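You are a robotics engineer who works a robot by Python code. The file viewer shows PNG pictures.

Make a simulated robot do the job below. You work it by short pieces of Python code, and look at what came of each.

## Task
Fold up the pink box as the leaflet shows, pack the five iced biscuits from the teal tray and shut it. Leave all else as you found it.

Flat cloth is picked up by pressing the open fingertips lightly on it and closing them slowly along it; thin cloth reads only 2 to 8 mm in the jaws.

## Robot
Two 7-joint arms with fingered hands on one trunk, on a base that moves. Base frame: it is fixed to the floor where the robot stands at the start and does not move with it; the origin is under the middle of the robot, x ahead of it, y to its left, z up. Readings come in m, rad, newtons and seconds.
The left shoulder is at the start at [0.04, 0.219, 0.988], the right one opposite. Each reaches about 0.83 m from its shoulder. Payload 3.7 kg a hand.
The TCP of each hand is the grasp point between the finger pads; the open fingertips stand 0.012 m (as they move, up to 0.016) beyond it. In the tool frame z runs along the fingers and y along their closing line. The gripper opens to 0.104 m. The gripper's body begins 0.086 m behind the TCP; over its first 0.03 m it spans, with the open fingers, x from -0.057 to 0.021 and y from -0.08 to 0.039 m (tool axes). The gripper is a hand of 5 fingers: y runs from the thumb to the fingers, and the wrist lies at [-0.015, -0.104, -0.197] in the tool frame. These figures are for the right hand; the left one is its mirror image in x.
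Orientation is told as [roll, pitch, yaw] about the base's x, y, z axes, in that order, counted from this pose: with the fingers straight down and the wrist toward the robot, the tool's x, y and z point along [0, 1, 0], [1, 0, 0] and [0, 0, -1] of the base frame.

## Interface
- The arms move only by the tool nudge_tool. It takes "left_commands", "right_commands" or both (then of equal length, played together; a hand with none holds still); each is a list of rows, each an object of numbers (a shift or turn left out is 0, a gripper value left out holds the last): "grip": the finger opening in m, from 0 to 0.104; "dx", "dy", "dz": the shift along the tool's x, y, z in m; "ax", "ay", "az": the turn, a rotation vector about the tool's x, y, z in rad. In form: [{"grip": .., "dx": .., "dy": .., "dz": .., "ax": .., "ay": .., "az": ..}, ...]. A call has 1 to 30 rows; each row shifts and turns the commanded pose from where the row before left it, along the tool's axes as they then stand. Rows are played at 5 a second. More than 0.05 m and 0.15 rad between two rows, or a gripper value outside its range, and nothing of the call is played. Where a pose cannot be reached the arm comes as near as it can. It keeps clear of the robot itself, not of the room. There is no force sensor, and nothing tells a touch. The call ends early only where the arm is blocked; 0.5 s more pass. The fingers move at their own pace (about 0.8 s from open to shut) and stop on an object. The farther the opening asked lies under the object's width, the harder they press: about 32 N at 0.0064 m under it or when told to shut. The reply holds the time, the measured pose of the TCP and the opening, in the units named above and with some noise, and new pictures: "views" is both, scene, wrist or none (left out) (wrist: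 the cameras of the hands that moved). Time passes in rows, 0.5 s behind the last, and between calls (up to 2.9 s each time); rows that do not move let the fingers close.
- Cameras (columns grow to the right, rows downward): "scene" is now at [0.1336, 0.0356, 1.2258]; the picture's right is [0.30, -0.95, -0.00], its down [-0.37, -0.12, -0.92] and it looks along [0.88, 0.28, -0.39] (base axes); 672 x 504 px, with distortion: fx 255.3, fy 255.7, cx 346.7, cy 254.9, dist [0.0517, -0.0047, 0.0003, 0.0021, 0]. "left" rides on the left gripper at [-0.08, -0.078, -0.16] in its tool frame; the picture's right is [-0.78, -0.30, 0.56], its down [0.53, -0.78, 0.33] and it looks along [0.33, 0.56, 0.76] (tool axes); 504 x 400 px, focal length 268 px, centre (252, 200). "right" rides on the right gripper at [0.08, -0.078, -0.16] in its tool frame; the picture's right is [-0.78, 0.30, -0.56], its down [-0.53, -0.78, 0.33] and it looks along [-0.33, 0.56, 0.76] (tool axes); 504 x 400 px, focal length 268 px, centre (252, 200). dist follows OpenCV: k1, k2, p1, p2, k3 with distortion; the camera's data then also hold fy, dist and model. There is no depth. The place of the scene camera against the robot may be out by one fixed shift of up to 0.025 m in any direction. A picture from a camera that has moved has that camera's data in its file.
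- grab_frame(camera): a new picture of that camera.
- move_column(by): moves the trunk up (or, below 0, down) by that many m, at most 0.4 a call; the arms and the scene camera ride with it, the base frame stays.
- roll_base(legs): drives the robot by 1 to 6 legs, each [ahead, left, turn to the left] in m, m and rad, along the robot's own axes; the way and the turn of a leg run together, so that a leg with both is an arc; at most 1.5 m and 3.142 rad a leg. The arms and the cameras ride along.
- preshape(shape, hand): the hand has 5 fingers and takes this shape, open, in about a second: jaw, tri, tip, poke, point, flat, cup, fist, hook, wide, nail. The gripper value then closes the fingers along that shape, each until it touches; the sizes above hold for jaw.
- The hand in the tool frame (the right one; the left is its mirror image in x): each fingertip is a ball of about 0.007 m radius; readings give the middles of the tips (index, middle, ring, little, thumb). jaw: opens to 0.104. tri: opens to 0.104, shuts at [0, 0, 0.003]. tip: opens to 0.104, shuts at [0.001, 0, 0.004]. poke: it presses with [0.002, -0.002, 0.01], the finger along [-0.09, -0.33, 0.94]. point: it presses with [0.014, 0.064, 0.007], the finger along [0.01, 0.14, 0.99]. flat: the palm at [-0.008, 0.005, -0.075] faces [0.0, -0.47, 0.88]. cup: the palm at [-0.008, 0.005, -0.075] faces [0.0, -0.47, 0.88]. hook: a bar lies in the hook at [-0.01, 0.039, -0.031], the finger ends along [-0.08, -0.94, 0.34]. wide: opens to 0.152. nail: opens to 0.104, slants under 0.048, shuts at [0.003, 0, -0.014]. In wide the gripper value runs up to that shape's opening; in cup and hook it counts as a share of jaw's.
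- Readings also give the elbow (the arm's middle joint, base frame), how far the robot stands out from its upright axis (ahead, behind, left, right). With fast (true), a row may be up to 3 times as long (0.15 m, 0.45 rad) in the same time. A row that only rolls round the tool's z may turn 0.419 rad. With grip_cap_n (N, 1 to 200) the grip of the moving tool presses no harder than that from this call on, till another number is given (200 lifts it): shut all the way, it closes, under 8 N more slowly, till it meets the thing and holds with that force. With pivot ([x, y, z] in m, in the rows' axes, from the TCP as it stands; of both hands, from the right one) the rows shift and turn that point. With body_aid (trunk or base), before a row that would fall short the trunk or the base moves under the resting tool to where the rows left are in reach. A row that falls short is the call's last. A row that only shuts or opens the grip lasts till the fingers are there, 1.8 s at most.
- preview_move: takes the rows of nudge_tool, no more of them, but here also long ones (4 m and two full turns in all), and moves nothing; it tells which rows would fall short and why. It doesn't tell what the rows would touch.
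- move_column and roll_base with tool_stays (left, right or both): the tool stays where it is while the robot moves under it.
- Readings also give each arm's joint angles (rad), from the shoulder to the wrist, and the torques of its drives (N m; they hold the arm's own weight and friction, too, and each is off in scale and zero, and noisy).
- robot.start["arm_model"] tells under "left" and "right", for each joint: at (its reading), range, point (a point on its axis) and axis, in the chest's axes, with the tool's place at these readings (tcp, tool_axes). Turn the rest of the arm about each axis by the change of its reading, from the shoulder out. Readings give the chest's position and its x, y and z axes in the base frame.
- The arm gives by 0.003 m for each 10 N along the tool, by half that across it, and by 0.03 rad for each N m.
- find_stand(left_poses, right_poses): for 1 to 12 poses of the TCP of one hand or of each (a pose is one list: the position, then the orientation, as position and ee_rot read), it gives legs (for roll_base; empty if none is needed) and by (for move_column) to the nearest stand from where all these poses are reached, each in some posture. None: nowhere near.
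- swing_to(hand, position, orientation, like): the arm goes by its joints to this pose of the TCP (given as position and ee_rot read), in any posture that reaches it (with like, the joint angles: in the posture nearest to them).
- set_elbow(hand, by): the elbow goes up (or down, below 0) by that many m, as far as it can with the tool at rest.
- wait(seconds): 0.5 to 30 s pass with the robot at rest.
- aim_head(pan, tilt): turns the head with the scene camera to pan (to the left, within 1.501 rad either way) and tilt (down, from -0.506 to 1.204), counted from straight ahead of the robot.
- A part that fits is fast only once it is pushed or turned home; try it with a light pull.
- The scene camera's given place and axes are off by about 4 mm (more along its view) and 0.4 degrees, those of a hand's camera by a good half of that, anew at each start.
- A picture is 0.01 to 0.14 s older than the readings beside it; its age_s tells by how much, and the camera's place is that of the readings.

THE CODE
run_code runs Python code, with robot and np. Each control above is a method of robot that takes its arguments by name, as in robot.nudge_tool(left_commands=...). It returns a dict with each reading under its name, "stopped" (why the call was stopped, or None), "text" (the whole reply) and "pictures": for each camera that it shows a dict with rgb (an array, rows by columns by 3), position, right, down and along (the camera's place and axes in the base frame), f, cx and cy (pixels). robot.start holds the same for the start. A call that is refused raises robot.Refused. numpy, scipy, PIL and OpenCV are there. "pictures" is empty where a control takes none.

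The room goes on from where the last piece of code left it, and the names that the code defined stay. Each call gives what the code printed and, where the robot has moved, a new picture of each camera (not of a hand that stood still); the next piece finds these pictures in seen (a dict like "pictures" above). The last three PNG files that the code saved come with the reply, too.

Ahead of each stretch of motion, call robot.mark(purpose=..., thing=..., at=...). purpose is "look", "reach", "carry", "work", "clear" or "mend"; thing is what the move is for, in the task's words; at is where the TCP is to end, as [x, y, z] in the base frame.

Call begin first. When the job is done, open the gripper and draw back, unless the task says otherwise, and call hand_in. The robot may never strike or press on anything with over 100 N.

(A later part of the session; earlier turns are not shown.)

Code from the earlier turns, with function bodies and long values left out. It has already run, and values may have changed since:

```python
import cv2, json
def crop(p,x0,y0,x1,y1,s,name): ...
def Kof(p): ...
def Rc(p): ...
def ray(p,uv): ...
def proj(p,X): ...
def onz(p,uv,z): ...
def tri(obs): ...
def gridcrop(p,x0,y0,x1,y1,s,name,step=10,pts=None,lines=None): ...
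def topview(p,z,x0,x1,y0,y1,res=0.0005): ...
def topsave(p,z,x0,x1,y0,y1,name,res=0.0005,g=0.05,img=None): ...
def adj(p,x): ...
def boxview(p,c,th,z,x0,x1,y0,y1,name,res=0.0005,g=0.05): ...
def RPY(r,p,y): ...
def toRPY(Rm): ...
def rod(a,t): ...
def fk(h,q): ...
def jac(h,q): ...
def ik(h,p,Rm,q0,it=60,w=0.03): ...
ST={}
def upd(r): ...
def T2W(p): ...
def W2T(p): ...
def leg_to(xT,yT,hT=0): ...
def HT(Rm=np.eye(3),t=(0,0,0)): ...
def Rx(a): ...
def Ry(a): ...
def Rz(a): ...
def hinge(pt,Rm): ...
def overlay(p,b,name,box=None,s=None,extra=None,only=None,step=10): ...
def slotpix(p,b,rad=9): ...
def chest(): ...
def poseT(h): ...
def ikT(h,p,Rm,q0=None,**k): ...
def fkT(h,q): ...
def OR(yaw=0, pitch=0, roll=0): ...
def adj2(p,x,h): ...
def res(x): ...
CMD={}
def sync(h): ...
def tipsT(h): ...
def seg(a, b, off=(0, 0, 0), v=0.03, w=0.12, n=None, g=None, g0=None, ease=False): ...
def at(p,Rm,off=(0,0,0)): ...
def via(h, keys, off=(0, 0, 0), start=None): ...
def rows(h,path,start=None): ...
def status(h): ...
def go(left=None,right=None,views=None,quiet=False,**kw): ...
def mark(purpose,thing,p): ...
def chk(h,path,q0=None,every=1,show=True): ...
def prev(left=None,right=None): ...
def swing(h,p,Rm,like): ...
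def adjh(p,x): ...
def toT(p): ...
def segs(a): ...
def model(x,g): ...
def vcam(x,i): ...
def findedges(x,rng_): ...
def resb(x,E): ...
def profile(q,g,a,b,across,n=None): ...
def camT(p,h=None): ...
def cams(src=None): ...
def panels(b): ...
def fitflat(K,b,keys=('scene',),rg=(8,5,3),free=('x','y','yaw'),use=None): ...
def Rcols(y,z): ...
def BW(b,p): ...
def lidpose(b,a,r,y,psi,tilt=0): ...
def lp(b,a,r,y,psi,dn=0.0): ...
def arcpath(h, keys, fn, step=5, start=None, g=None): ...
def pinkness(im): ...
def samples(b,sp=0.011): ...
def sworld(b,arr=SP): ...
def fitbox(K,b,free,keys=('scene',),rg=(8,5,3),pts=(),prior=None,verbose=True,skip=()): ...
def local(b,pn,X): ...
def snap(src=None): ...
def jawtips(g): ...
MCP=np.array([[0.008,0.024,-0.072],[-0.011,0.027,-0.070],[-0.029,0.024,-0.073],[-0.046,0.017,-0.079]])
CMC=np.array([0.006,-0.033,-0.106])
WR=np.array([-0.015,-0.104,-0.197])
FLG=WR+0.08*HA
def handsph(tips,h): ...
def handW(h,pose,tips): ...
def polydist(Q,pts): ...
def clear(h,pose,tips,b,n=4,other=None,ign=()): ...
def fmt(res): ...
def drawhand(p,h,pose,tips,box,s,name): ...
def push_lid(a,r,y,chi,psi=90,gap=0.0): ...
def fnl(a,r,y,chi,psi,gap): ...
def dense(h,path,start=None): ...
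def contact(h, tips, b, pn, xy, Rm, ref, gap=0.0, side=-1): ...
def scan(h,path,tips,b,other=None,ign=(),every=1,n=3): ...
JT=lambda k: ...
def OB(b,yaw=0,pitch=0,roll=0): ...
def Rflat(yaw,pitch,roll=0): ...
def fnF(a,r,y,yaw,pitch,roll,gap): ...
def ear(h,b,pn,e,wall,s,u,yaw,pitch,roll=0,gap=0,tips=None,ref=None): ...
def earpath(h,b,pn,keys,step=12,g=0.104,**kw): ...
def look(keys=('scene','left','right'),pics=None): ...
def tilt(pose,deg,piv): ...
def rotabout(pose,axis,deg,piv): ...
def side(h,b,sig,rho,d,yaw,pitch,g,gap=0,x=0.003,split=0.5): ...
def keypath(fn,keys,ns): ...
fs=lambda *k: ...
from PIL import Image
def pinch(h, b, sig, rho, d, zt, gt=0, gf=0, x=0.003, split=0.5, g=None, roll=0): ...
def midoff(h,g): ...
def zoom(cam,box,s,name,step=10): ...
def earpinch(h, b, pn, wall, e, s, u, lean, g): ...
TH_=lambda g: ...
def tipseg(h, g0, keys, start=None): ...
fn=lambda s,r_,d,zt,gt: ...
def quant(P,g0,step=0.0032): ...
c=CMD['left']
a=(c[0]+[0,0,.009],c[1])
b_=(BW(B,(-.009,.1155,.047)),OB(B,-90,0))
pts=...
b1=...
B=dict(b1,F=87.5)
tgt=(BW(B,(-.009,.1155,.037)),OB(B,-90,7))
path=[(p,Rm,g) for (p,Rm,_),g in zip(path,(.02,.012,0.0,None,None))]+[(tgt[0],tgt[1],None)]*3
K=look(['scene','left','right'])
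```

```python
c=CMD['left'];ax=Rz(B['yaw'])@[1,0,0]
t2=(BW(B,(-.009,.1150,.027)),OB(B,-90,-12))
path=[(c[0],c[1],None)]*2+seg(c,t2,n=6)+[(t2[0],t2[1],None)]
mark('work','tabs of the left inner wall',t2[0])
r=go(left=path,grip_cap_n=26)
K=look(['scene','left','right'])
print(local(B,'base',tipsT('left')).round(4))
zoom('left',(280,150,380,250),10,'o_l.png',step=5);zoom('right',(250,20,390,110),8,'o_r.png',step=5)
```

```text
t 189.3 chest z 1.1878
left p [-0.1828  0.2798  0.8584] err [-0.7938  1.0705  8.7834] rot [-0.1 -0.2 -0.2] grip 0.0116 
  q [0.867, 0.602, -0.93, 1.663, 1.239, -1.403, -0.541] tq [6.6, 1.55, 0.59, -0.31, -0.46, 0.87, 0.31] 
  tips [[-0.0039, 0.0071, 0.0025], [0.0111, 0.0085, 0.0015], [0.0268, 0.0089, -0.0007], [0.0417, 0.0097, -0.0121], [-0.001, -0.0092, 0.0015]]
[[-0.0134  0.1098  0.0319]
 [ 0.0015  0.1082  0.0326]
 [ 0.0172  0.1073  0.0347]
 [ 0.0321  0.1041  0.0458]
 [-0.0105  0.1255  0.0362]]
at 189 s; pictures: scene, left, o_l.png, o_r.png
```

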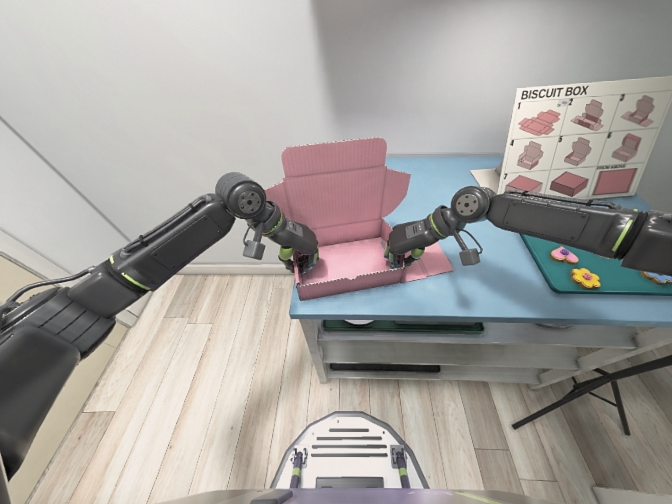

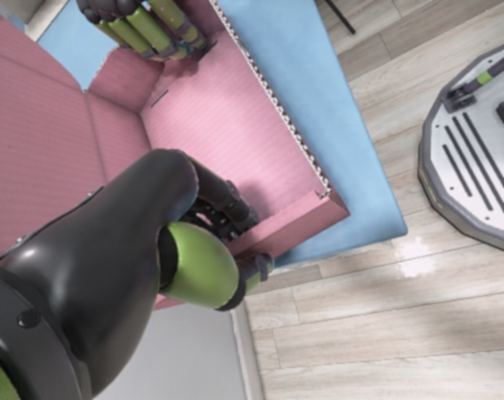

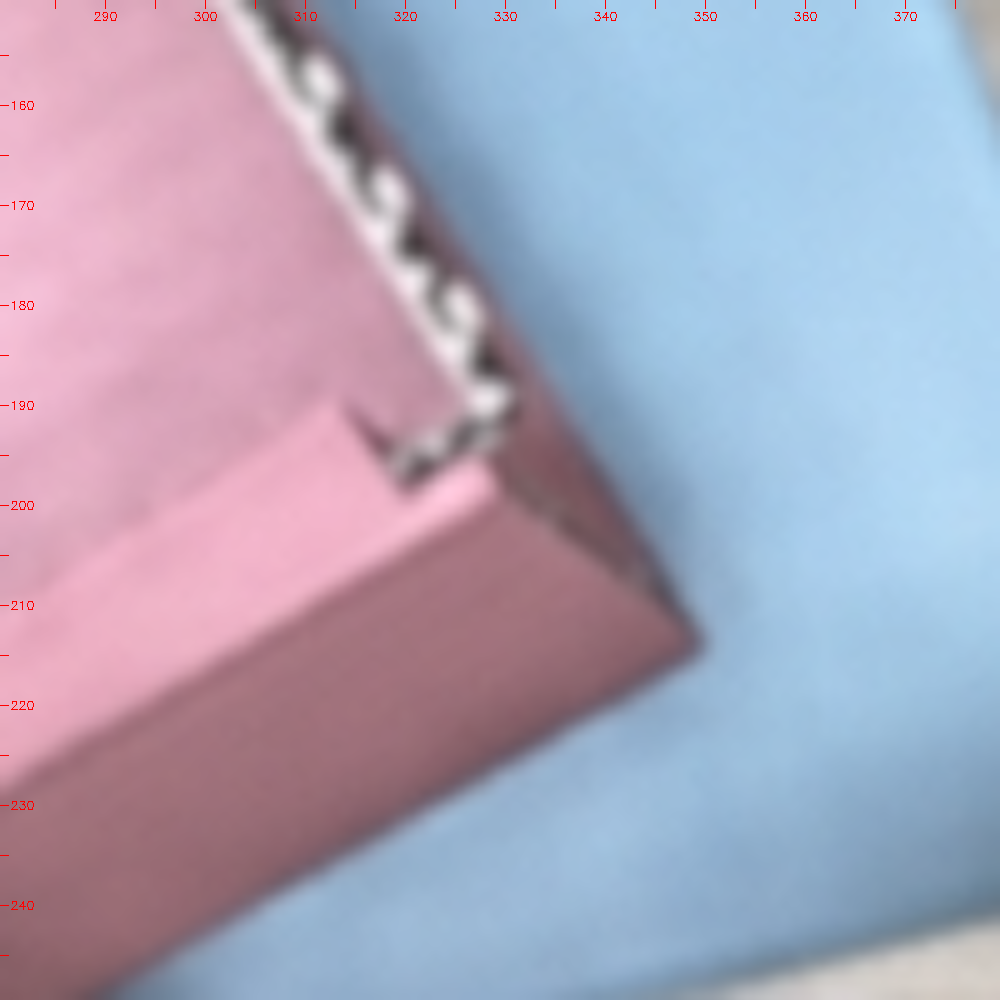

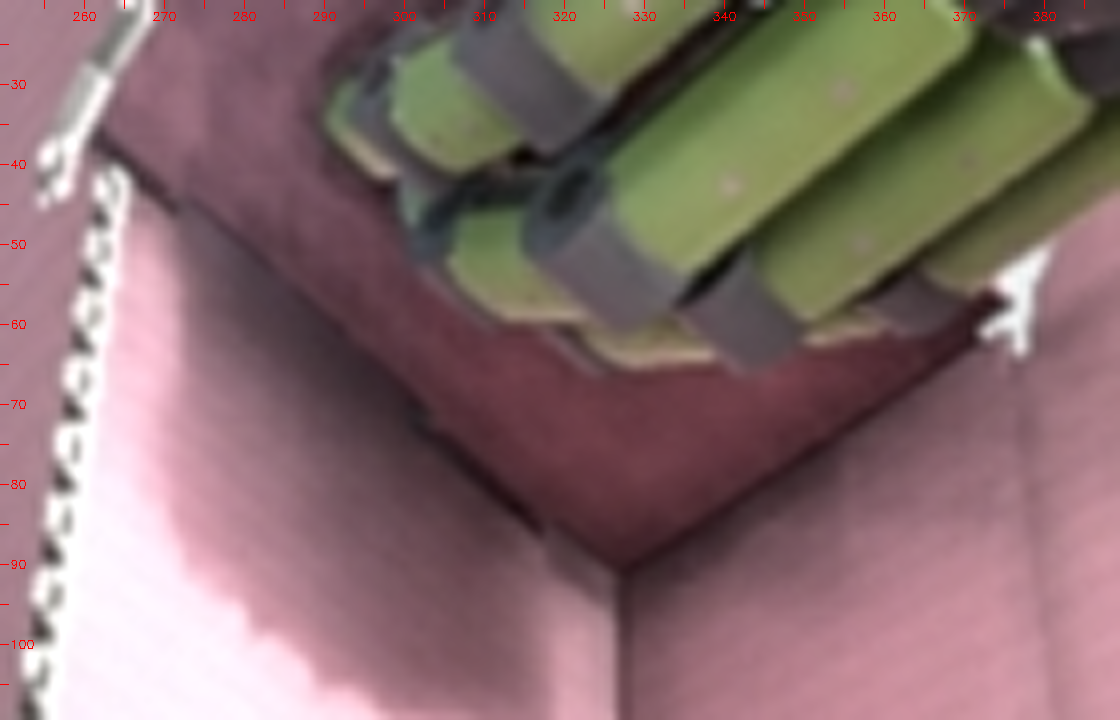

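```python
def wallview(cam,b,sg,name,y=0.112,xr=(-.08,.08),zr=(-.015,.03),res=0.00012):
    # picture laid onto the upright plane box-y = sg*y
    xs=np.arange(xr[0],xr[1],res*1.0);zs=np.arange(zr[1],zr[0],-res/2.5)
    X,Z=np.meshgrid(xs,zs);P=np.c_[X.ravel(),np.full(X.size,sg*y),Z.ravel()]
    uv=proj(K[cam],BW(b,P));im=cv2.remap(K[cam]['rgb'],uv[:,0].reshape(X.shape).astype('f4'),uv[:,1].reshape(X.shape).astype('f4'),cv2.INTER_CUBIC)
    im=np.ascontiguousarray(np.clip(im.astype(float)*1.3,0,255).astype(np.uint8))
    for z in np.arange(np.ceil(zr[0]/.005)*.005,zr[1],.005):
        v=int((zr[1]-z)/(res/2.5));cv2.line(im,(0,v),(25,v),(0,255,0),1);cv2.line(im,(im.shape[1]-25,v),(im.shape[1],v),(0,255,0),1);cv2.putText(im,'%d'%round(z*1000),(28,v+4),0,.45,(0,255,0),1)
    Image.fromarray(im).save(name)
b1=fitbox(K,dict(B,sL=89,r1L=90,r2L=92),['x','y','yaw','F','B'],keys=('scene','left','right'),rg=(4,3),skip=('eFR','eBR'))
wallview('right',b1,1,'o_r.png')
c_=K['right']['position'];print(local(b1,'base',c_))
```

```text
fit {'x': (-0.147, 0.0002), 'y': (0.169, 0.0002), 'yaw': (12.2, 0.1), 'F': (84.9, 0.3), 'B': (87.3, 0.1)} {'scene': 129, 'left': 48, 'right': 59} 0.42
[[-0.1404 -0.1856  0.1637]]
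at 189 s; pictures: o_r.png
```

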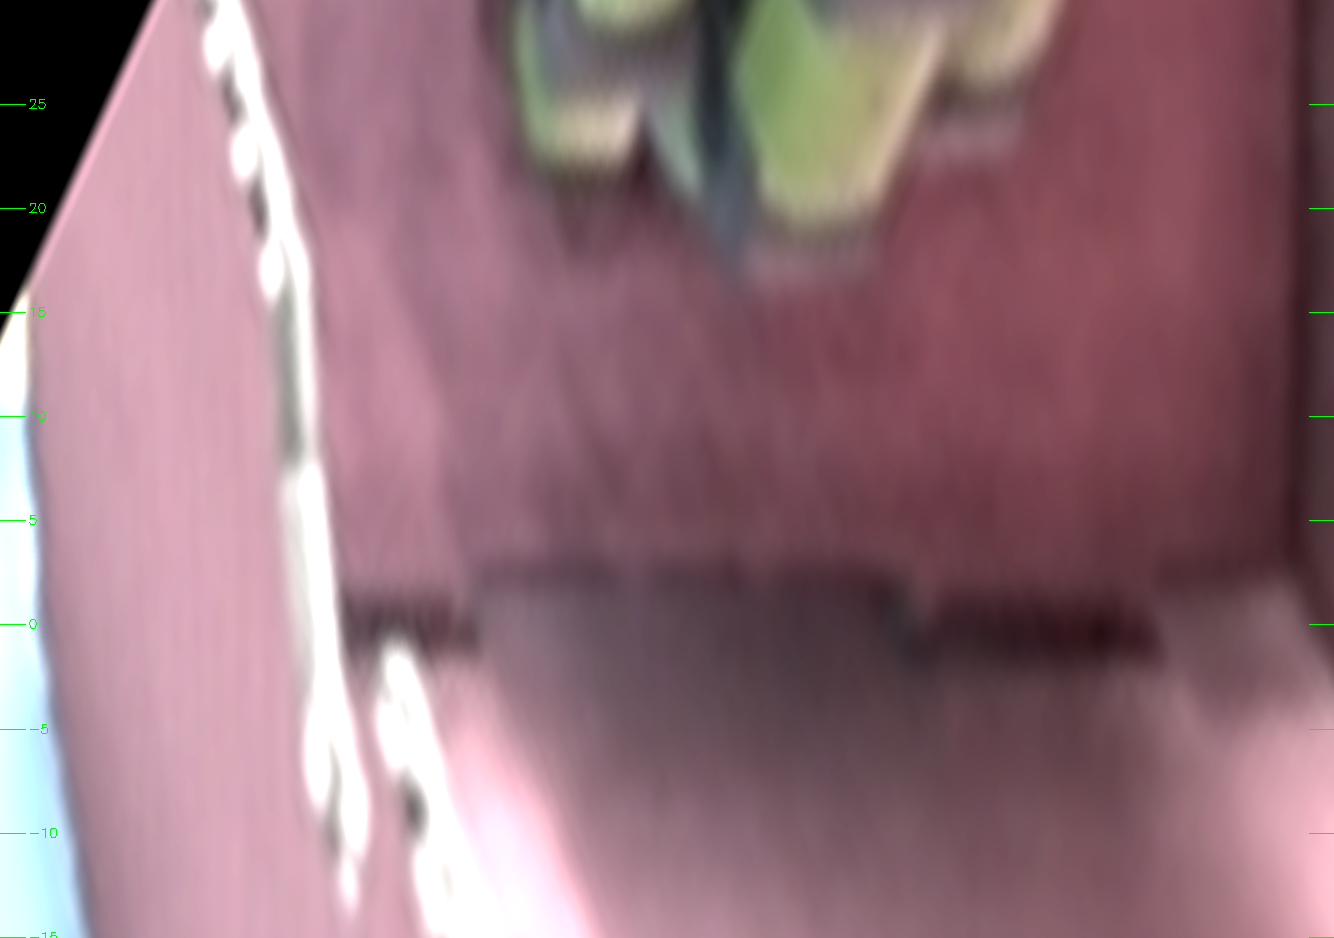

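```python
B=dict(b1,F=87.5,sL=90,r1L=88,r2L=94)
Lp=(BW(B,(-.009,.1155,.036)),OB(B,-90,0));LH=handW('left',Lp,jawtips(.008))
res=[]
q0=np.array(ST['right_joint angles'])
for g in (0.0,0.03):
  tp=jawtips(g)
  for yaw in (10,25,40,55,70):
    for pit in (15,30,45):
      for lean in (0,15,30):
        Rm=Rz(B['yaw'])@Ry(-lean)@OR(yaw,pit)
        ps=at(BW(B,(-.06,.1155,.0775)),Rm,tp[4])
        c1=clear('right',ps,tp,B,30,LH,ign=(('tip4|thumb','rL|iL|sL|e.L'),))
        co=[c for c in c1 if c[2].startswith('other')];cb=[c for c in c1 if not c[2].startswith('other')]
        co=co[0] if co else (1,'','')
        res.append((min(co[0]-.006,cb[0][0]),g,yaw,pit,lean,co,cb[0],ps))
res.sort(key=lambda r:-r[0])
for r_ in res[:14]:
    ps=r_[-1];q=q0
    for k in seg(CMD['right'],ps,n=6): q,ep,er,mg,el=ikT('right',k[0],k[1],q,it=15)
    print(r_[1:5],fmt([r_[5],r_[6]]),np.round(q,2),'%.3f %.2f'%(ep,mg))
```

```text
(0.0, 10, 15, 30) f1/other-palm 10  thumb/F 7 [ 0.33  0.12 -1.21  1.94 -0.81 -1.09  0.99] 0.000 0.52
(0.0, 10, 30, 15) f1/other-palm 10  thumb/F 7 [ 0.3   0.13 -1.17  1.95 -0.8  -1.03  0.99] 0.000 0.53
(0.0, 10, 45, 0) f1/other-palm 10  thumb/F 7 [ 0.26  0.12 -1.14  1.96 -0.8  -0.98  1.01] 0.000 0.53
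(0.0, 25, 30, 30) tip2/other-palm 13  thumb/F 2 [-0.08  0.03 -0.76  1.91 -0.69 -0.23  0.41] 0.000 0.43
(0.0, 10, 30, 30) tip2/other-f0 18  thumb/F 2 [-0.26 -0.2  -0.68  1.84 -1.64 -0.22  1.19] 0.000 0.20
(0.0, 10, 45, 15) tip2/other-f0 17  thumb/F 2 [-0.41 -0.4  -0.5   1.84 -1.3   0.08  0.72] 0.003 0.00
(0.0, 25, 45, 15) tip2/other-f0 12  thumb/F 2 [-0.09  0.03 -0.72  1.9  -0.46 -0.17  0.31] 0.000 0.43
(0.0, 25, 15, 30) f2/other-palm 8  thumb/F 7 [ 0.4   0.22 -1.19  2.   -0.57 -0.93  0.76] 0.000 0.51
(0.03, 55, 45, 30) tip2/other-palm 7  thumb/F 2 [ 0.21  0.26 -0.76  1.78  1.89 -0.37 -1.92] 0.000 0.66
(0.0, 40, 30, 30) tip3/other-palm 6  thumb/F 3 [ 0.17  0.25 -0.9   1.94 -0.18 -0.28  0.14] 0.000 0.57
(0.0, 25, 30, 15) f2/other-palm 6  thumb/F 7 [ 0.32  0.23 -1.09  2.01 -0.49 -0.79  0.74] 0.000 0.51
(0.03, 70, 45, 30) tip3/other-palm 5  thumb/F 6 [ 0.47  0.38 -0.94  1.72  2.03 -0.48 -1.88] 0.000 0.78
(0.0, 40, 45, 15) tip3/other-palm 5  thumb/F 2 [ 0.17  0.28 -0.86  1.9   0.16 -0.16 -0.01] 0.000 0.62
(0.0, 25, 45, 0) f2/other-palm 5  thumb/F 7 [ 0.24  0.22 -0.99  2.   -0.43 -0.68  0.72] 0.000 0.51
at 189 s; pictures: none, as the robot has not moved
```

```python
c=CMD['left'];t3=(c[0]+[0,0,-.012],c[1])
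mark('work','tabs of the left inner wall',t3[0])
r=go(left=[(c[0],c[1],0.0)]+seg(c,t3,n=4)+[(t3[0],t3[1],None)],grip_cap_n=14)
K=look(['scene','left','right'])
print(local(B,'base',tipsT('left')).round(4))
wallview('right',B,1,'o_r.png');zoom('left',(280,150,380,250),10,'o_l.png',step=5)
```

```text
t 190.8 chest z 1.1871
left p [-0.181   0.2791  0.8454] err [1.0027 0.4204 7.7834] rot [-0.2 -0.  -0. ] grip 0.0131 
  q [0.846, 0.599, -0.939, 1.646, 1.225, -1.379, -0.557] tq [6.97, 2.19, 1.75, 0.73, -0.02, 0.64, 0.38] 
  tips [[-0.0053, 0.0086, 0.0023], [0.0114, 0.0104, 0.002], [0.0283, 0.0102, -0.0012], [0.0424, 0.0113, -0.0118], [-0.0001, -0.0106, 0.0006]]
[[-0.0153  0.1069  0.0188]
 [ 0.0014  0.1052  0.0187]
 [ 0.0183  0.1049  0.0219]
 [ 0.0325  0.1017  0.032 ]
 [-0.0102  0.1253  0.0244]]
at 191 s; pictures: scene, left, o_r.png, o_l.png
```

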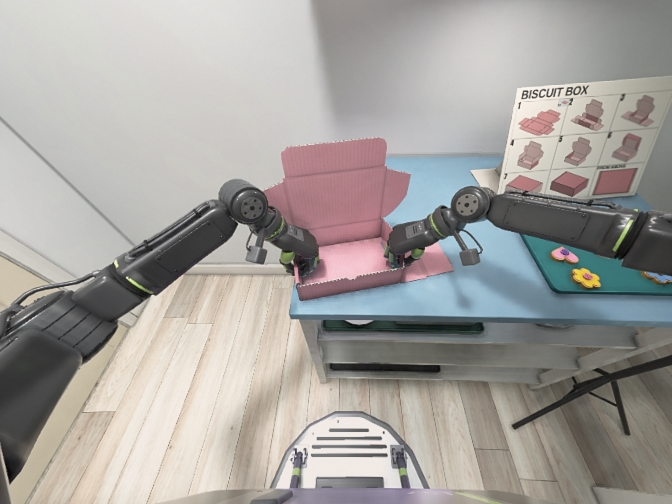

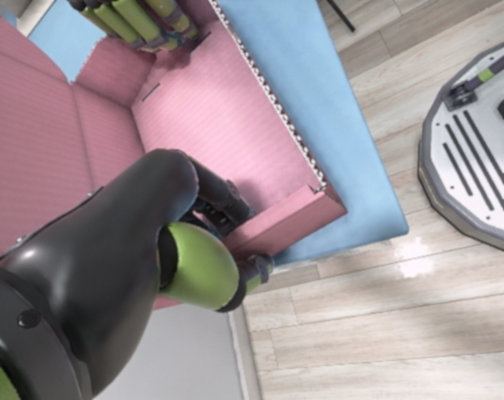

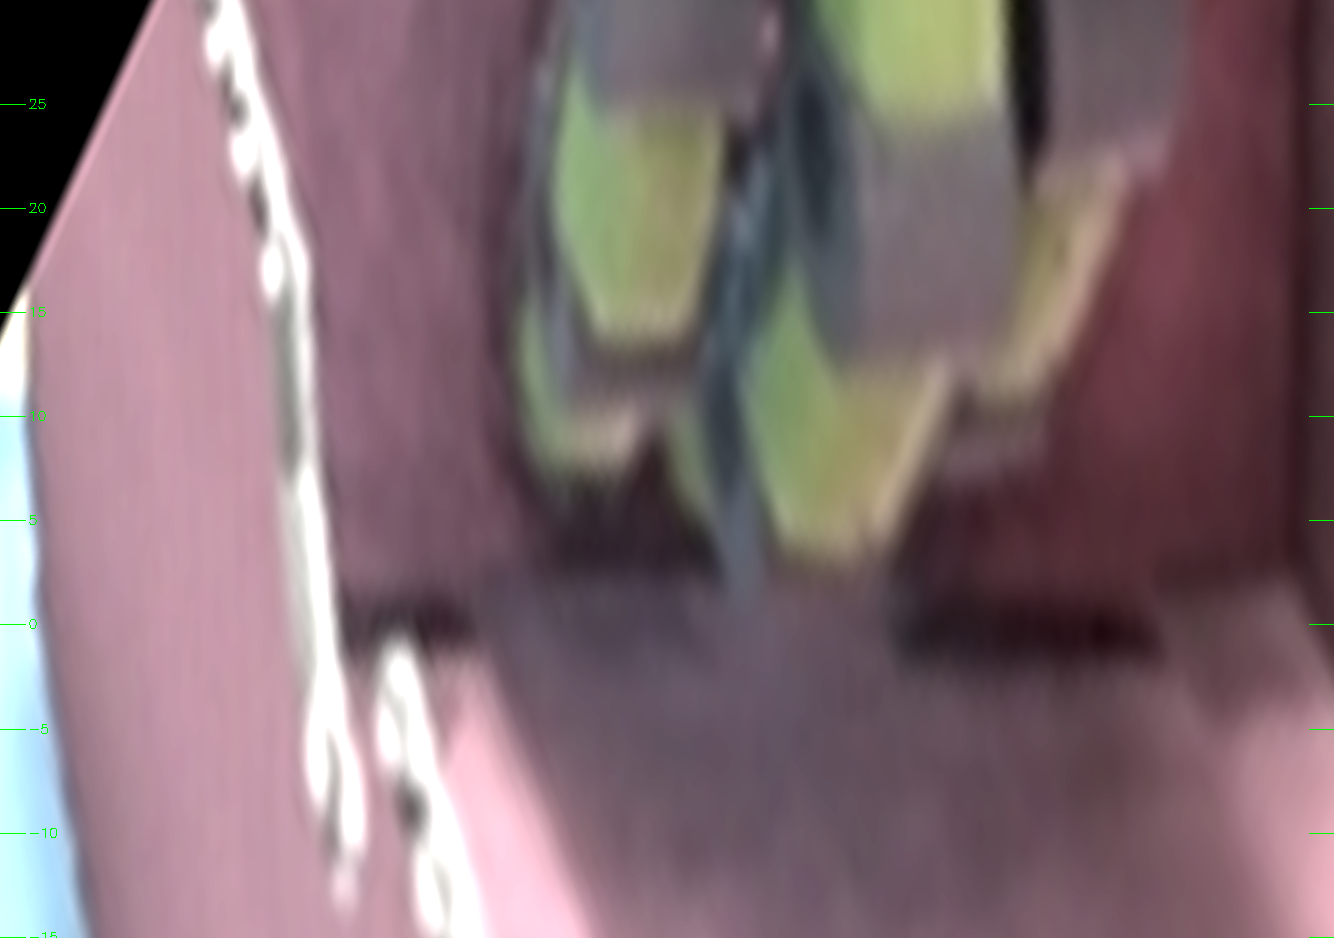

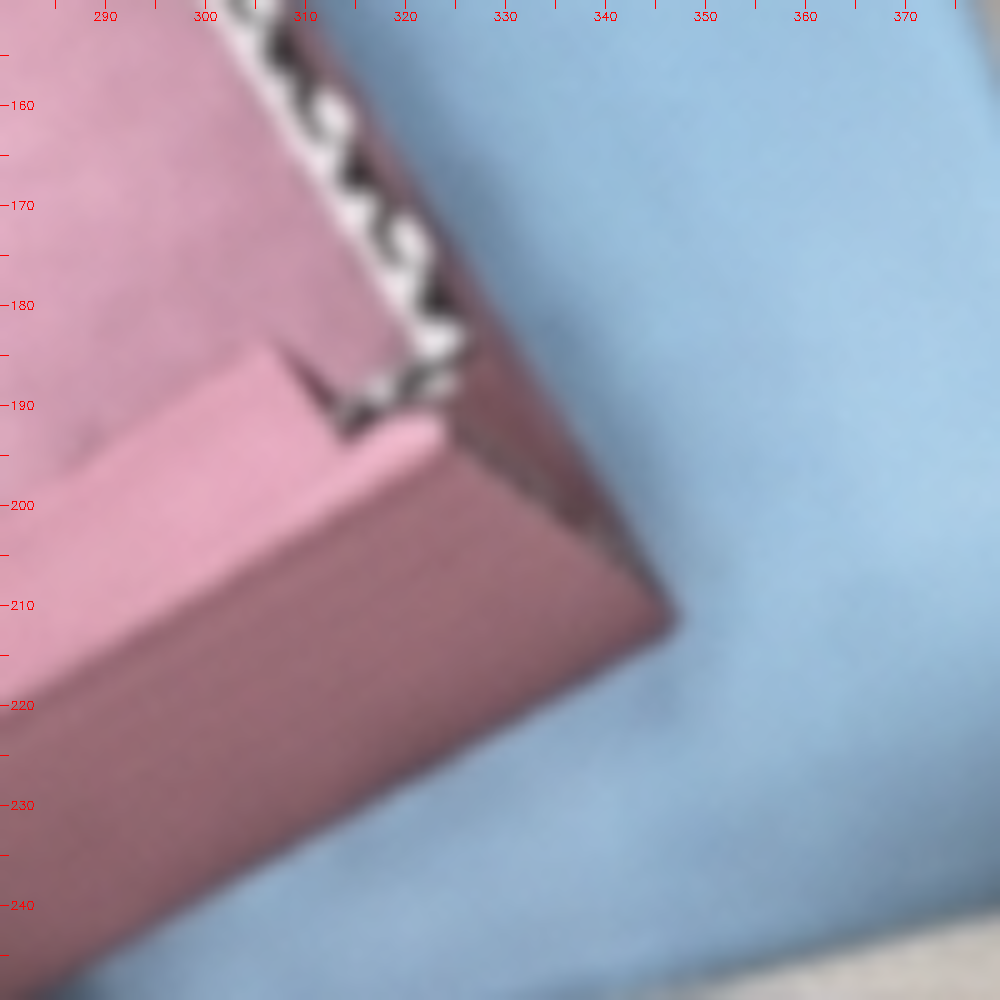

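```python
c=CMD['left'];a=(c[0]+[0,0,.007],c[1]);b_=(BW(B,(-.009,.1145,.034)),OB(B,-90,-4))
path=[(a[0],a[1],.017),(a[0],a[1],None)]+seg(a,b_,n=2)
mark('work','tabs of the left inner wall',b_[0])
r=go(left=path)
K=look(['scene','left','right'])
print(local(B,'base',tipsT('left')).round(4))
wallview('right',B,1,'o_r.png');zoom('left',(200,130,390,320),5,'o_l.png')
```

```text
t 192.7 chest z 1.1874
left p [-0.1808  0.2794  0.8587] err [-0.8246  0.3657  2.0834] rot [ 0.   0.5 -0.1] grip 0.0183 
  q [0.799, 0.649, -0.86, 1.677, 1.328, -1.309, -0.628] tq [13.06, 5.35, 6.24, 2.24, 0.25, 0.19, 0.35] 
  tips [[-0.0048, 0.0106, 0.0023], [0.0113, 0.0124, 0.0021], [0.0283, 0.0117, -0.0007], [0.0426, 0.0132, -0.0127], [0.0001, -0.0131, 0.001]]
[[-0.0146  0.1046  0.0331]
 [ 0.0015  0.1028  0.033 ]
 [ 0.0186  0.1033  0.0357]
 [ 0.0329  0.1009  0.0475]
 [-0.0096  0.1282  0.036 ]]
at 193 s; pictures: scene, left, o_r.png, o_l.png
```

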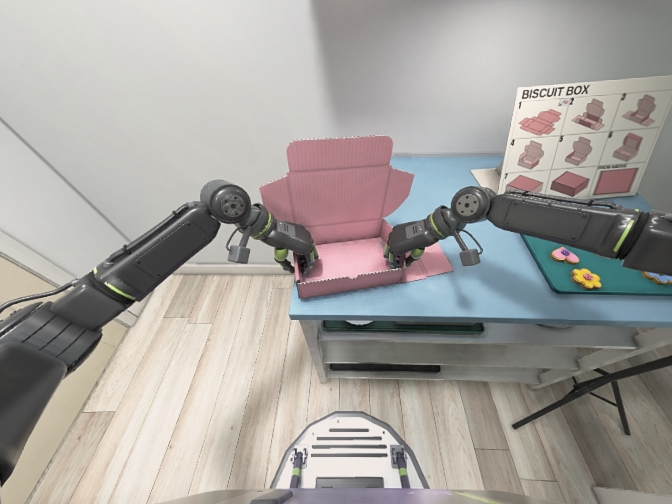

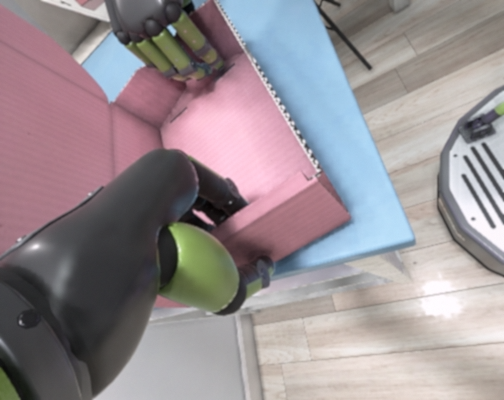

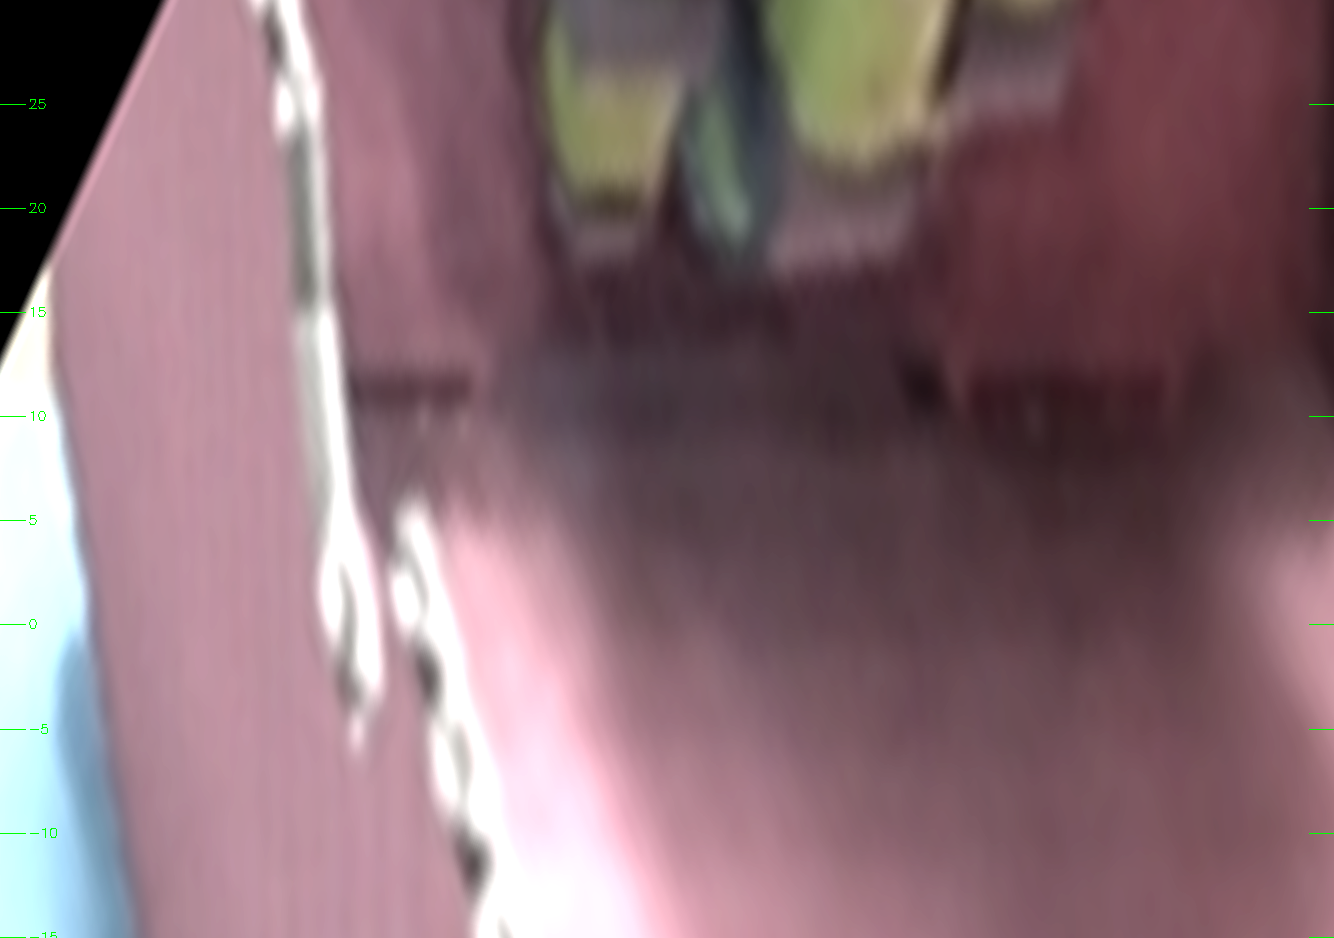

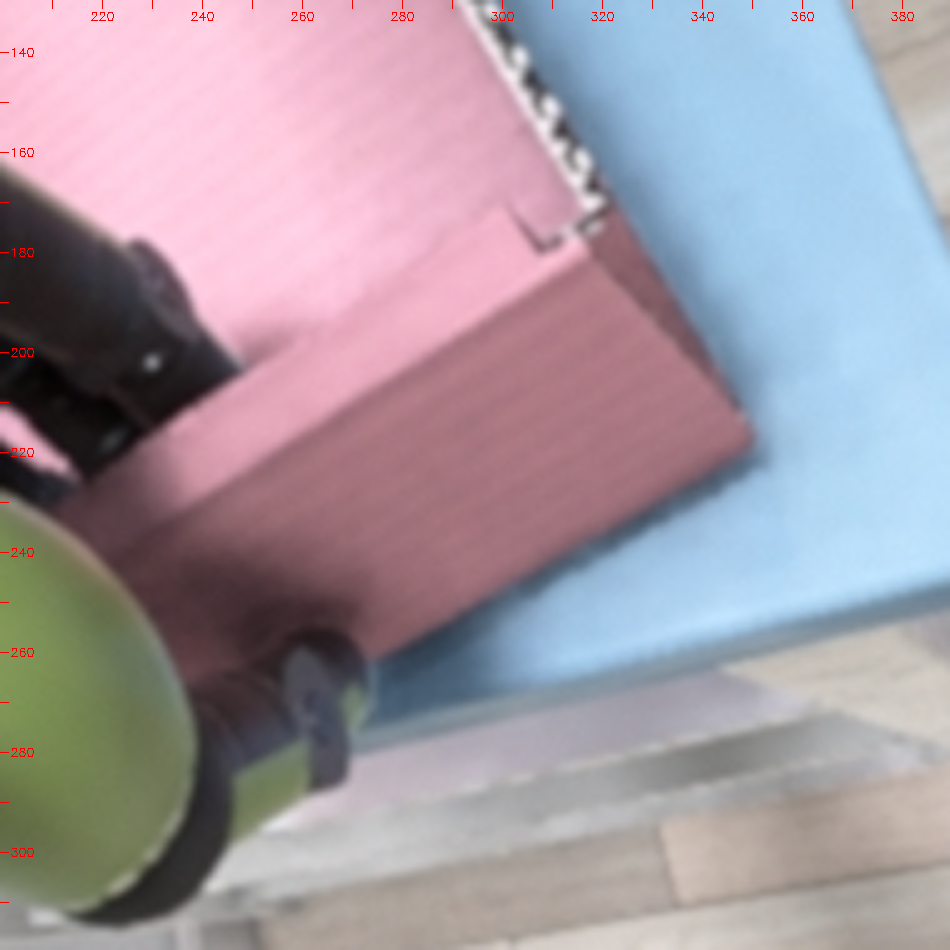

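```python
res=[]
q0=np.array(ST['right_joint angles'])
for lp in (0,12):
  Lp=(BW(B,(-.009,.1150,.0245)),OB(B,-90,lp));LH=handW('left',Lp,jawtips(.008))
  for g in (0.04,0.07):
    tp=jawtips(g)
    for yaw in (60,75,90):
      for pit in (0,15):
        for lean in (15,25,35):
          Rm=Rz(B['yaw'])@Ry(-lean)@OR(yaw,pit)
          ps=at(BW(B,(-.06,.1145,.077)),Rm,tp[0])
          c1=clear('right',ps,tp,B,40,LH,ign=(('tip0|f0','rL|iL|sL|e.L'),))
          co=[c for c in c1 if c[2].startswith('other')];cb=[c for c in c1 if not c[2].startswith('other')]
          co=co[0] if co else (1,'','')
          res.append((min(co[0]-.006,cb[0][0]),lp,g,yaw,pit,lean,co,cb[0],ps))
res.sort(key=lambda r:-r[0])
for r_ in res[:14]:
    ps=r_[-1];q=q0
    for k in seg(CMD['right'],ps,n=6): q,ep,er,mg,el=ikT('right',k[0],k[1],q,it=15)
    print(r_[1:6],fmt([r_[6],r_[7]]),np.round(q,2),'%.3f %.2f'%(ep,mg))
```

```text
(12, 0.07, 60, 0, 35) tip2/other-f0 6  tip4/F 3 [ 0.9   0.47 -1.46  2.12  0.15 -0.94  0.35] 0.000 0.40
(12, 0.07, 60, 15, 25) tip2/other-f0 3  tip4/F -4 [ 0.78  0.56 -1.32  2.03  0.35 -0.58  0.18] 0.000 0.48
(12, 0.07, 60, 0, 25) tip2/other-f0 2  tip4/F 6 [ 1.08  0.46 -1.52  2.07  0.43 -0.94  0.41] 0.000 0.44
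(0, 0.07, 60, 0, 35) tip2/other-palm 2  tip4/F 3 [ 0.9   0.47 -1.46  2.12  0.15 -0.94  0.35] 0.000 0.40
(12, 0.04, 75, 15, 35) tip2/other-palm 1  thumb/F -0 [ 0.92  0.55 -1.41  1.97  0.59 -0.46 -0.21] 0.000 0.55
(0, 0.07, 75, 15, 35) tip2/other-palm 1  thumb/F -5 [ 0.91  0.59 -1.41  1.97  0.63 -0.43 -0.26] 0.000 0.54
(12, 0.07, 60, 15, 15) tip2/other-f0 1  tip4/F 2 [ 0.96  0.56 -1.43  2.    0.58 -0.62  0.26] 0.000 0.51
(12, 0.07, 75, 15, 35) tip2/other-palm 1  thumb/F -5 [ 0.91  0.59 -1.41  1.97  0.63 -0.43 -0.26] 0.000 0.54
(12, 0.04, 75, 0, 35) tip2/other-palm 0  thumb/F 5 [ 1.1   0.44 -1.54  2.04  0.45 -0.85  0.11] 0.000 0.48
(0, 0.07, 60, 15, 25) tip3/other-palm 0  tip4/F -4 [ 0.78  0.56 -1.32  2.03  0.35 -0.58  0.18] 0.000 0.48
(0, 0.04, 75, 15, 35) tip3/other-palm 0  thumb/F -0 [ 0.92  0.55 -1.41  1.97  0.59 -0.46 -0.21] 0.000 0.55
(12, 0.04, 60, 15, 15) tip2/other-f0 1  tip4/F -6 [ 0.98  0.52 -1.43  1.98  0.58 -0.64  0.28] 0.000 0.53
(12, 0.07, 75, 0, 35) tip2/other-palm 0  tip4/F -2 [ 1.09  0.49 -1.53  2.06  0.45 -0.83  0.09] 0.000 0.45
(12, 0.07, 60, 0, 15) tip2/other-f0 -0  tip1/rL 4 [ 1.23  0.44 -1.58  2.    0.73 -0.9   0.41] 0.000 0.52
at 193 s; pictures: none, as the robot has not moved
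```

```python
print(MCP,CMC,FLG,WR)
bb=dict(B,sL=90,r1L=80,r2L=101)
for pit in (0,15,25,35,45):
    g=(0.0205/np.cos(np.radians(pit)))-0.015;tp=jawtips(g);Rm=OB(B,-90,pit)
    for z in np.arange(.05,0.004,-.001):
        ps=at(BW(B,(.002,.1055,z)),Rm,midoff('left',g))
        c1=clear('left',ps,tp,bb,60);ct=[c for c in c1 if c[2]=='rL'][0]
        if ct[0]<0.001:break
    print(pit,'g %.3f tip z %.3f'%(g,z),fmt([ct]),'|',fmt([c for c in c1 if c[2] in('table','base','iL','sL')][:7]))
```

```text
[[ 0.008  0.024 -0.072]
 [-0.011  0.027 -0.07 ]
 [-0.029  0.024 -0.073]
 [-0.046  0.017 -0.079]] [ 0.006 -0.033 -0.106] [-0.015  -0.0557 -0.1332] [-0.015 -0.104 -0.197]
0 g 0.006 tip z 0.005 f3/rL 9 | tip4/sL -3  tip1/base -2  tip0/base -2  tip1/table -1  tip0/iL -0  tip1/iL -0  tip2/iL 1
15 g 0.006 tip z 0.050 tip3/rL -1 | tip3/iL -3  tip4/sL -3  tip2/iL -1  tip0/iL -1  tip1/iL -1  f3/iL 1  f0/iL 2
25 g 0.008 tip z 0.050 tip3/rL -2 | tip3/iL -6  tip4/sL -3  tip2/iL -2  f3/iL -1  tip0/iL -1  tip1/iL -1  f0/iL -1
35 g 0.010 tip z 0.050 f0/rL -4 | tip3/iL -7  f0/iL -4  f2/iL -3  tip2/iL -3  tip4/sL -2  f3/iL -2  tip0/iL -1
45 g 0.014 tip z 0.050 f0/rL -8 | f0/iL -8  f2/iL -6  tip3/iL -4  f3/sL -4  tip2/iL -3  tip3/sL -3  f1/iL -3
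at 193 s; pictures: none, as the robot has not moved
```

```python
res=[]
for lp in (0,10):
  Lp=(BW(B,(-.009,.1150,.0245)),OB(B,-90,lp));LH=handW('left',Lp,jawtips(.008))
  for g in (0.06,0.09):
    tp=jawtips(g)
    for yaw in (5,15,25,35):
      for pit in (5,15):
          Rm=OB(B,yaw,pit)
          ps=at(BW(B,(-.058,.1145,.077)),Rm,tp[0])
          c1=clear('right',ps,tp,B,60,LH,ign=(('tip0|f0','rL|iL|sL|e.L'),))
          co=[c for c in c1 if c[2].startswith('other')];cb=[c for c in c1 if not c[2].startswith('other')]
          co=co[0] if co else (1,'','')
          res.append((min(co[0]-.006,cb[0][0]),lp,g,yaw,pit,co,cb[0],ps))
res.sort(key=lambda r:-r[0])
for r_ in res[:16]:
    ps=r_[-1];q=q0;m6=9
    for k in seg((CMD['right'][0]+[0,0,.08],CMD['right'][1]),ps,n=10): q,ep,er,mg,el=ikT('right',k[0],k[1],q,it=15);m6=min(m6,abs(q[5]))
    print(r_[1:5],fmt([r_[5],r_[6]]),np.round(q,2),'%.3f %.2f %.2f'%(ep,mg,m6),el.round(2))
```

```text
(10, 0.06, 5, 15) f1/other-palm 15  tip1/iL 8 [ 0.98  0.14 -1.56  2.04  0.1  -1.67  1.4 ] 0.000 0.34 0.67 [-0.34 -0.09  1.01]
(0, 0.09, 5, 5) f1/other-palm 16  tip1/iL 8 [ 1.19  0.13 -1.62  2.03  0.45 -1.66  1.54] 0.000 0.35 0.72 [-0.31 -0.08  1.07]
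(10, 0.09, 5, 5) f1/other-palm 18  tip1/iL 8 [ 1.19  0.13 -1.62  2.03  0.45 -1.66  1.54] 0.000 0.35 0.72 [-0.31 -0.08  1.07]
(0, 0.09, 5, 15) f1/other-palm 21  tip1/iL 8 [ 0.94  0.15 -1.57  2.08  0.06 -1.7   1.4 ] 0.000 0.31 0.67 [-0.35 -0.09  1.  ]
(10, 0.09, 5, 15) f1/other-palm 23  tip1/iL 8 [ 0.94  0.15 -1.57  2.08  0.06 -1.7   1.4 ] 0.000 0.31 0.67 [-0.35 -0.09  1.  ]
(0, 0.06, 5, 15) f1/other-palm 14  tip1/iL 8 [ 0.98  0.14 -1.56  2.04  0.1  -1.67  1.4 ] 0.000 0.34 0.67 [-0.34 -0.09  1.01]
(0, 0.09, 15, 5) f1/other-palm 14  tip1/iL 8 [ 1.17  0.23 -1.59  2.07  0.46 -1.5   1.35] 0.000 0.44 0.72 [-0.31 -0.12  1.07]
(10, 0.09, 15, 5) f1/other-palm 15  tip1/iL 8 [ 1.17  0.23 -1.59  2.07  0.46 -1.5   1.35] 0.000 0.44 0.72 [-0.31 -0.12  1.07]
(0, 0.09, 15, 15) tip2/other-f0 17  tip1/iL 8 [ 0.94  0.26 -1.53  2.13  0.11 -1.5   1.26] 0.000 0.38 0.66 [-0.35 -0.13  1.01]
(10, 0.09, 15, 15) tip2/other-f0 20  tip1/iL 8 [ 0.94  0.26 -1.53  2.13  0.11 -1.5   1.26] 0.000 0.38 0.66 [-0.35 -0.13  1.01]
(10, 0.09, 25, 15) tip2/other-f0 14  tip1/iL 7 [ 0.95  0.37 -1.49  2.14  0.2  -1.29  1.1 ] 0.000 0.37 0.66 [-0.35 -0.16  1.01]
(10, 0.06, 15, 15) f1/other-palm 12  tip1/iL 8 [ 0.98  0.25 -1.52  2.09  0.14 -1.48  1.26] 0.000 0.43 0.67 [-0.34 -0.12  1.01]
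(10, 0.09, 25, 5) f1/other-palm 12  tip1/iL 7 [ 1.17  0.31 -1.56  2.08  0.52 -1.33  1.16] 0.000 0.43 0.73 [-0.32 -0.14  1.07]
(0, 0.09, 25, 15) tip2/other-f0 12  tip1/iL 7 [ 0.95  0.37 -1.49  2.14  0.2  -1.29  1.1 ] 0.000 0.37 0.66 [-0.35 -0.16  1.01]
(0, 0.06, 15, 15) f1/other-palm 11  tip1/iL 8 [ 0.98  0.25 -1.52  2.09  0.14 -1.48  1.26] 0.000 0.43 0.67 [-0.34 -0.12  1.01]
(0, 0.09, 25, 5) f2/other-palm 10  tip1/iL 7 [ 1.17  0.31 -1.56  2.08  0.52 -1.33  1.16] 0.000 0.43 0.73 [-0.32 -0.14  1.07]
at 193 s; pictures: none, as the robot has not moved
```

```python
t1=(BW(B,(-.009,.1150,.0195)),OB(B,-90,8))
path=seg(CMD['left'],t1,n=4);path[2]=(path[2][0],path[2][1],0.0);path+=[(t1[0],t1[1],None)]*2
mark('mend','left inner wall of the pink box',t1[0])
r=go(left=path,grip_cap_n=12)
K=look(['scene','left','right'])
b1=fitbox(K,B,['x','y','yaw','F','B'],keys=('scene','left','right'),rg=(4,3),skip=('eFR','eBR'))
print(local(b1,'base',tipsT('left')).round(4))
wallview('right',b1,1,'o_r.png')
```

```text
t 194.4 chest z 1.191
left p [-0.181   0.2818  0.8468] err [-0.9439  2.3017  4.6834] rot [ 0.1  0.4 -0.3] grip 0.0127 
  q [0.67, 0.709, -0.777, 1.648, 1.494, -1.138, -0.831] tq [10.3, 3.55, 4.55, 2.29, 0.63, 0.59, 0.47] 
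  tips [[-0.0064, 0.0102, 0.0029], [0.0108, 0.0112, 0.0029], [0.0273, 0.012, -0.0001], [0.0427, 0.0119, -0.0122], [0.0001, -0.0099, 0.0014]]
fit {'x': (-0.1465, 0.0001), 'y': (0.1698, 0.0002), 'yaw': (12.1, 0.1), 'F': (87.3, 1.0), 'B': (87.1, 0.1)} {'scene': 149, 'left': 83, 'right': 68} 0.42
[[-0.0167  0.1062  0.0227]
 [ 0.0005  0.1052  0.0228]
 [ 0.017   0.1047  0.0257]
 [ 0.0325  0.1064  0.0376]
 [-0.0101  0.1263  0.0215]]
at 194 s; pictures: scene, left, o_r.png
```

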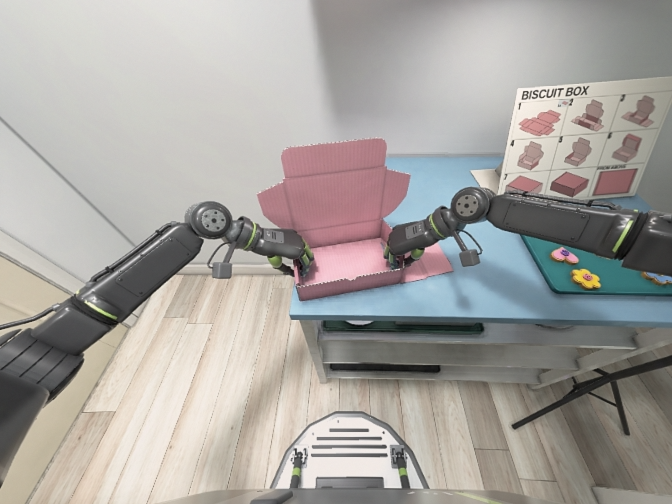

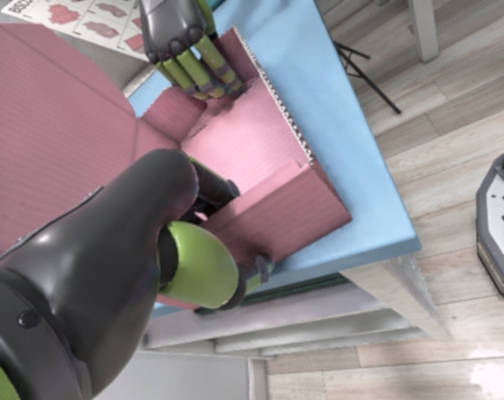

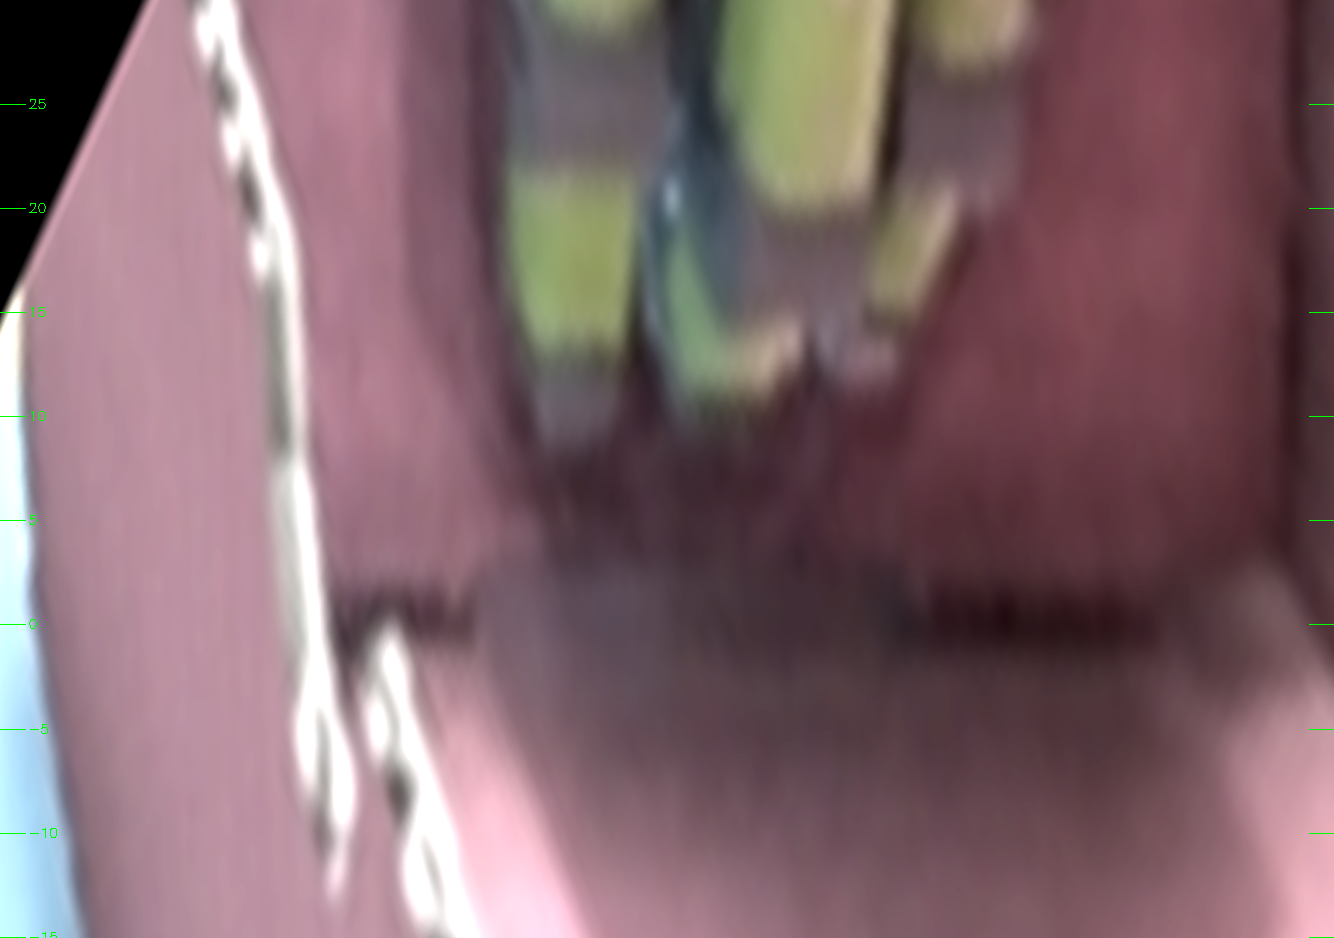

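```python
B=dict(b1)
LH=handW('left',poseT('left'),jawtips(.007))
gP=.09;ix=jawtips(gP)[0];Rq=OB(B,17,12)
c=CMD['right'];ix0=c[0]+c[1]@ix
k0=(c[0]+[0,0,.002],c[1],.02);k1=(c[0]+[0,0,.035],c[1],.04)
k2=(BW(B,(-.05,-.11,.098)),OB(B,88,4),.06)
k3=at(BW(B,(-.066,.03,.115)),OB(B,45,6),ix);k4=at(BW(B,(-.062,.105,.10)),OB(B,20,11),ix);k5=at(BW(B,(-.058,.1145,.088)),Rq,ix)
pathR=dense('right',[k0,k1,k2]+seg(k2,k3,off=ix,g=gP,g0=.06,w=.14)+seg(k3,k4,off=ix,w=.14)+seg(k4,k5,off=ix,n=2))
gg=0
for i,k in enumerate(pathR):
    gg=k[2] if k[2] is not None else gg;print(i,round(gg,3),fmt(clear('right',k,jawtips(gg),B,3,LH)))
chk('right',pathR,every=3);print(prev(right=pathR))
```

```text
0 0.02 tip3/eBR -2  f3/eBR 1  tip0/base 3
1 0.04 tip3/eBR 7  tip2/eBR 12  f3/eBR 14
2 0.06 tip4/eFR 24  thumb/eFR 29  tip0/F 30
3 0.06 tip4/eFR 26  tip0/F 31  thumb/eFR 37
4 0.065 tip4/eFR 23  tip4/F 27  tip0/F 31
5 0.07 tip4/F 21  tip4/eFR 22  thumb/F 32
6 0.075 tip4/F 25  tip4/eFR 29  tip0/F 33
7 0.08 tip4/F 34  tip0/F 36  tip1/F 42
8 0.085 tip0/F 38  tip1/F 44  tip4/F 46
9 0.09 tip0/F 41  tip1/F 45  f0/F 52
10 0.09 tip0/F 38  tip1/F 42  f0/F 48
11 0.09 tip0/F 34  tip1/F 38  tip0/other-palm 42
12 0.09 tip0/other-palm 30  tip0/F 31  tip1/F 35
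13 0.09 tip1/other-palm 23  tip0/rL 23  tip0/iL 24
14 0.09 tip0/rL 16  tip0/iL 17  tip0/sL 20
15 0.09 tip0/rL 10  tip0/iL 11  tip0/sL 12
0 [-0.152  0.032  0.837] [ 1.26  0.74 -1.6   1.5   1.85 -0.83 -1.01] err 0.000 0.00 mg 0.96 [-0.37 -0.26  1.11]
3 [-0.172  0.052  0.921] [ 1.27  0.71 -1.38  1.5   1.97 -1.17 -1.1 ] err 0.000 0.00 mg 0.84 [-0.36 -0.25  1.12]
6 [-0.207  0.091  0.928] [ 1.25  0.8  -1.4   1.87  1.6  -0.88 -0.41] err 0.000 0.00 mg 0.65 [-0.38 -0.28  1.12]
9 [-0.241  0.138  0.935] [ 1.2   0.72 -1.41  2.14  0.97 -0.96  0.49] err 0.000 0.00 mg 0.37 [-0.37 -0.26  1.1 ]
12 [-0.263  0.204  0.921] [ 1.06  0.44 -1.44  2.2   0.45 -1.33  1.05] err 0.000 0.00 mg 0.31 [-0.34 -0.18  1.05]
15 [-0.269  0.239  0.903] [ 1.01  0.27 -1.52  2.13  0.24 -1.49  1.24] err 0.000 0.00 mg 0.38 [-0.34 -0.13  1.03]
every row is in reach
right fingertips at the last pose, as now bent (base frame): [[0.452, 0.301, 0.898], [0.463, 0.286, 0.898], [0.472, 0.272, 0.901], [0.48, 0.26, 0.913], [0.447, 0.288, 0.896]]
None
at 194 s; pictures: scene
```

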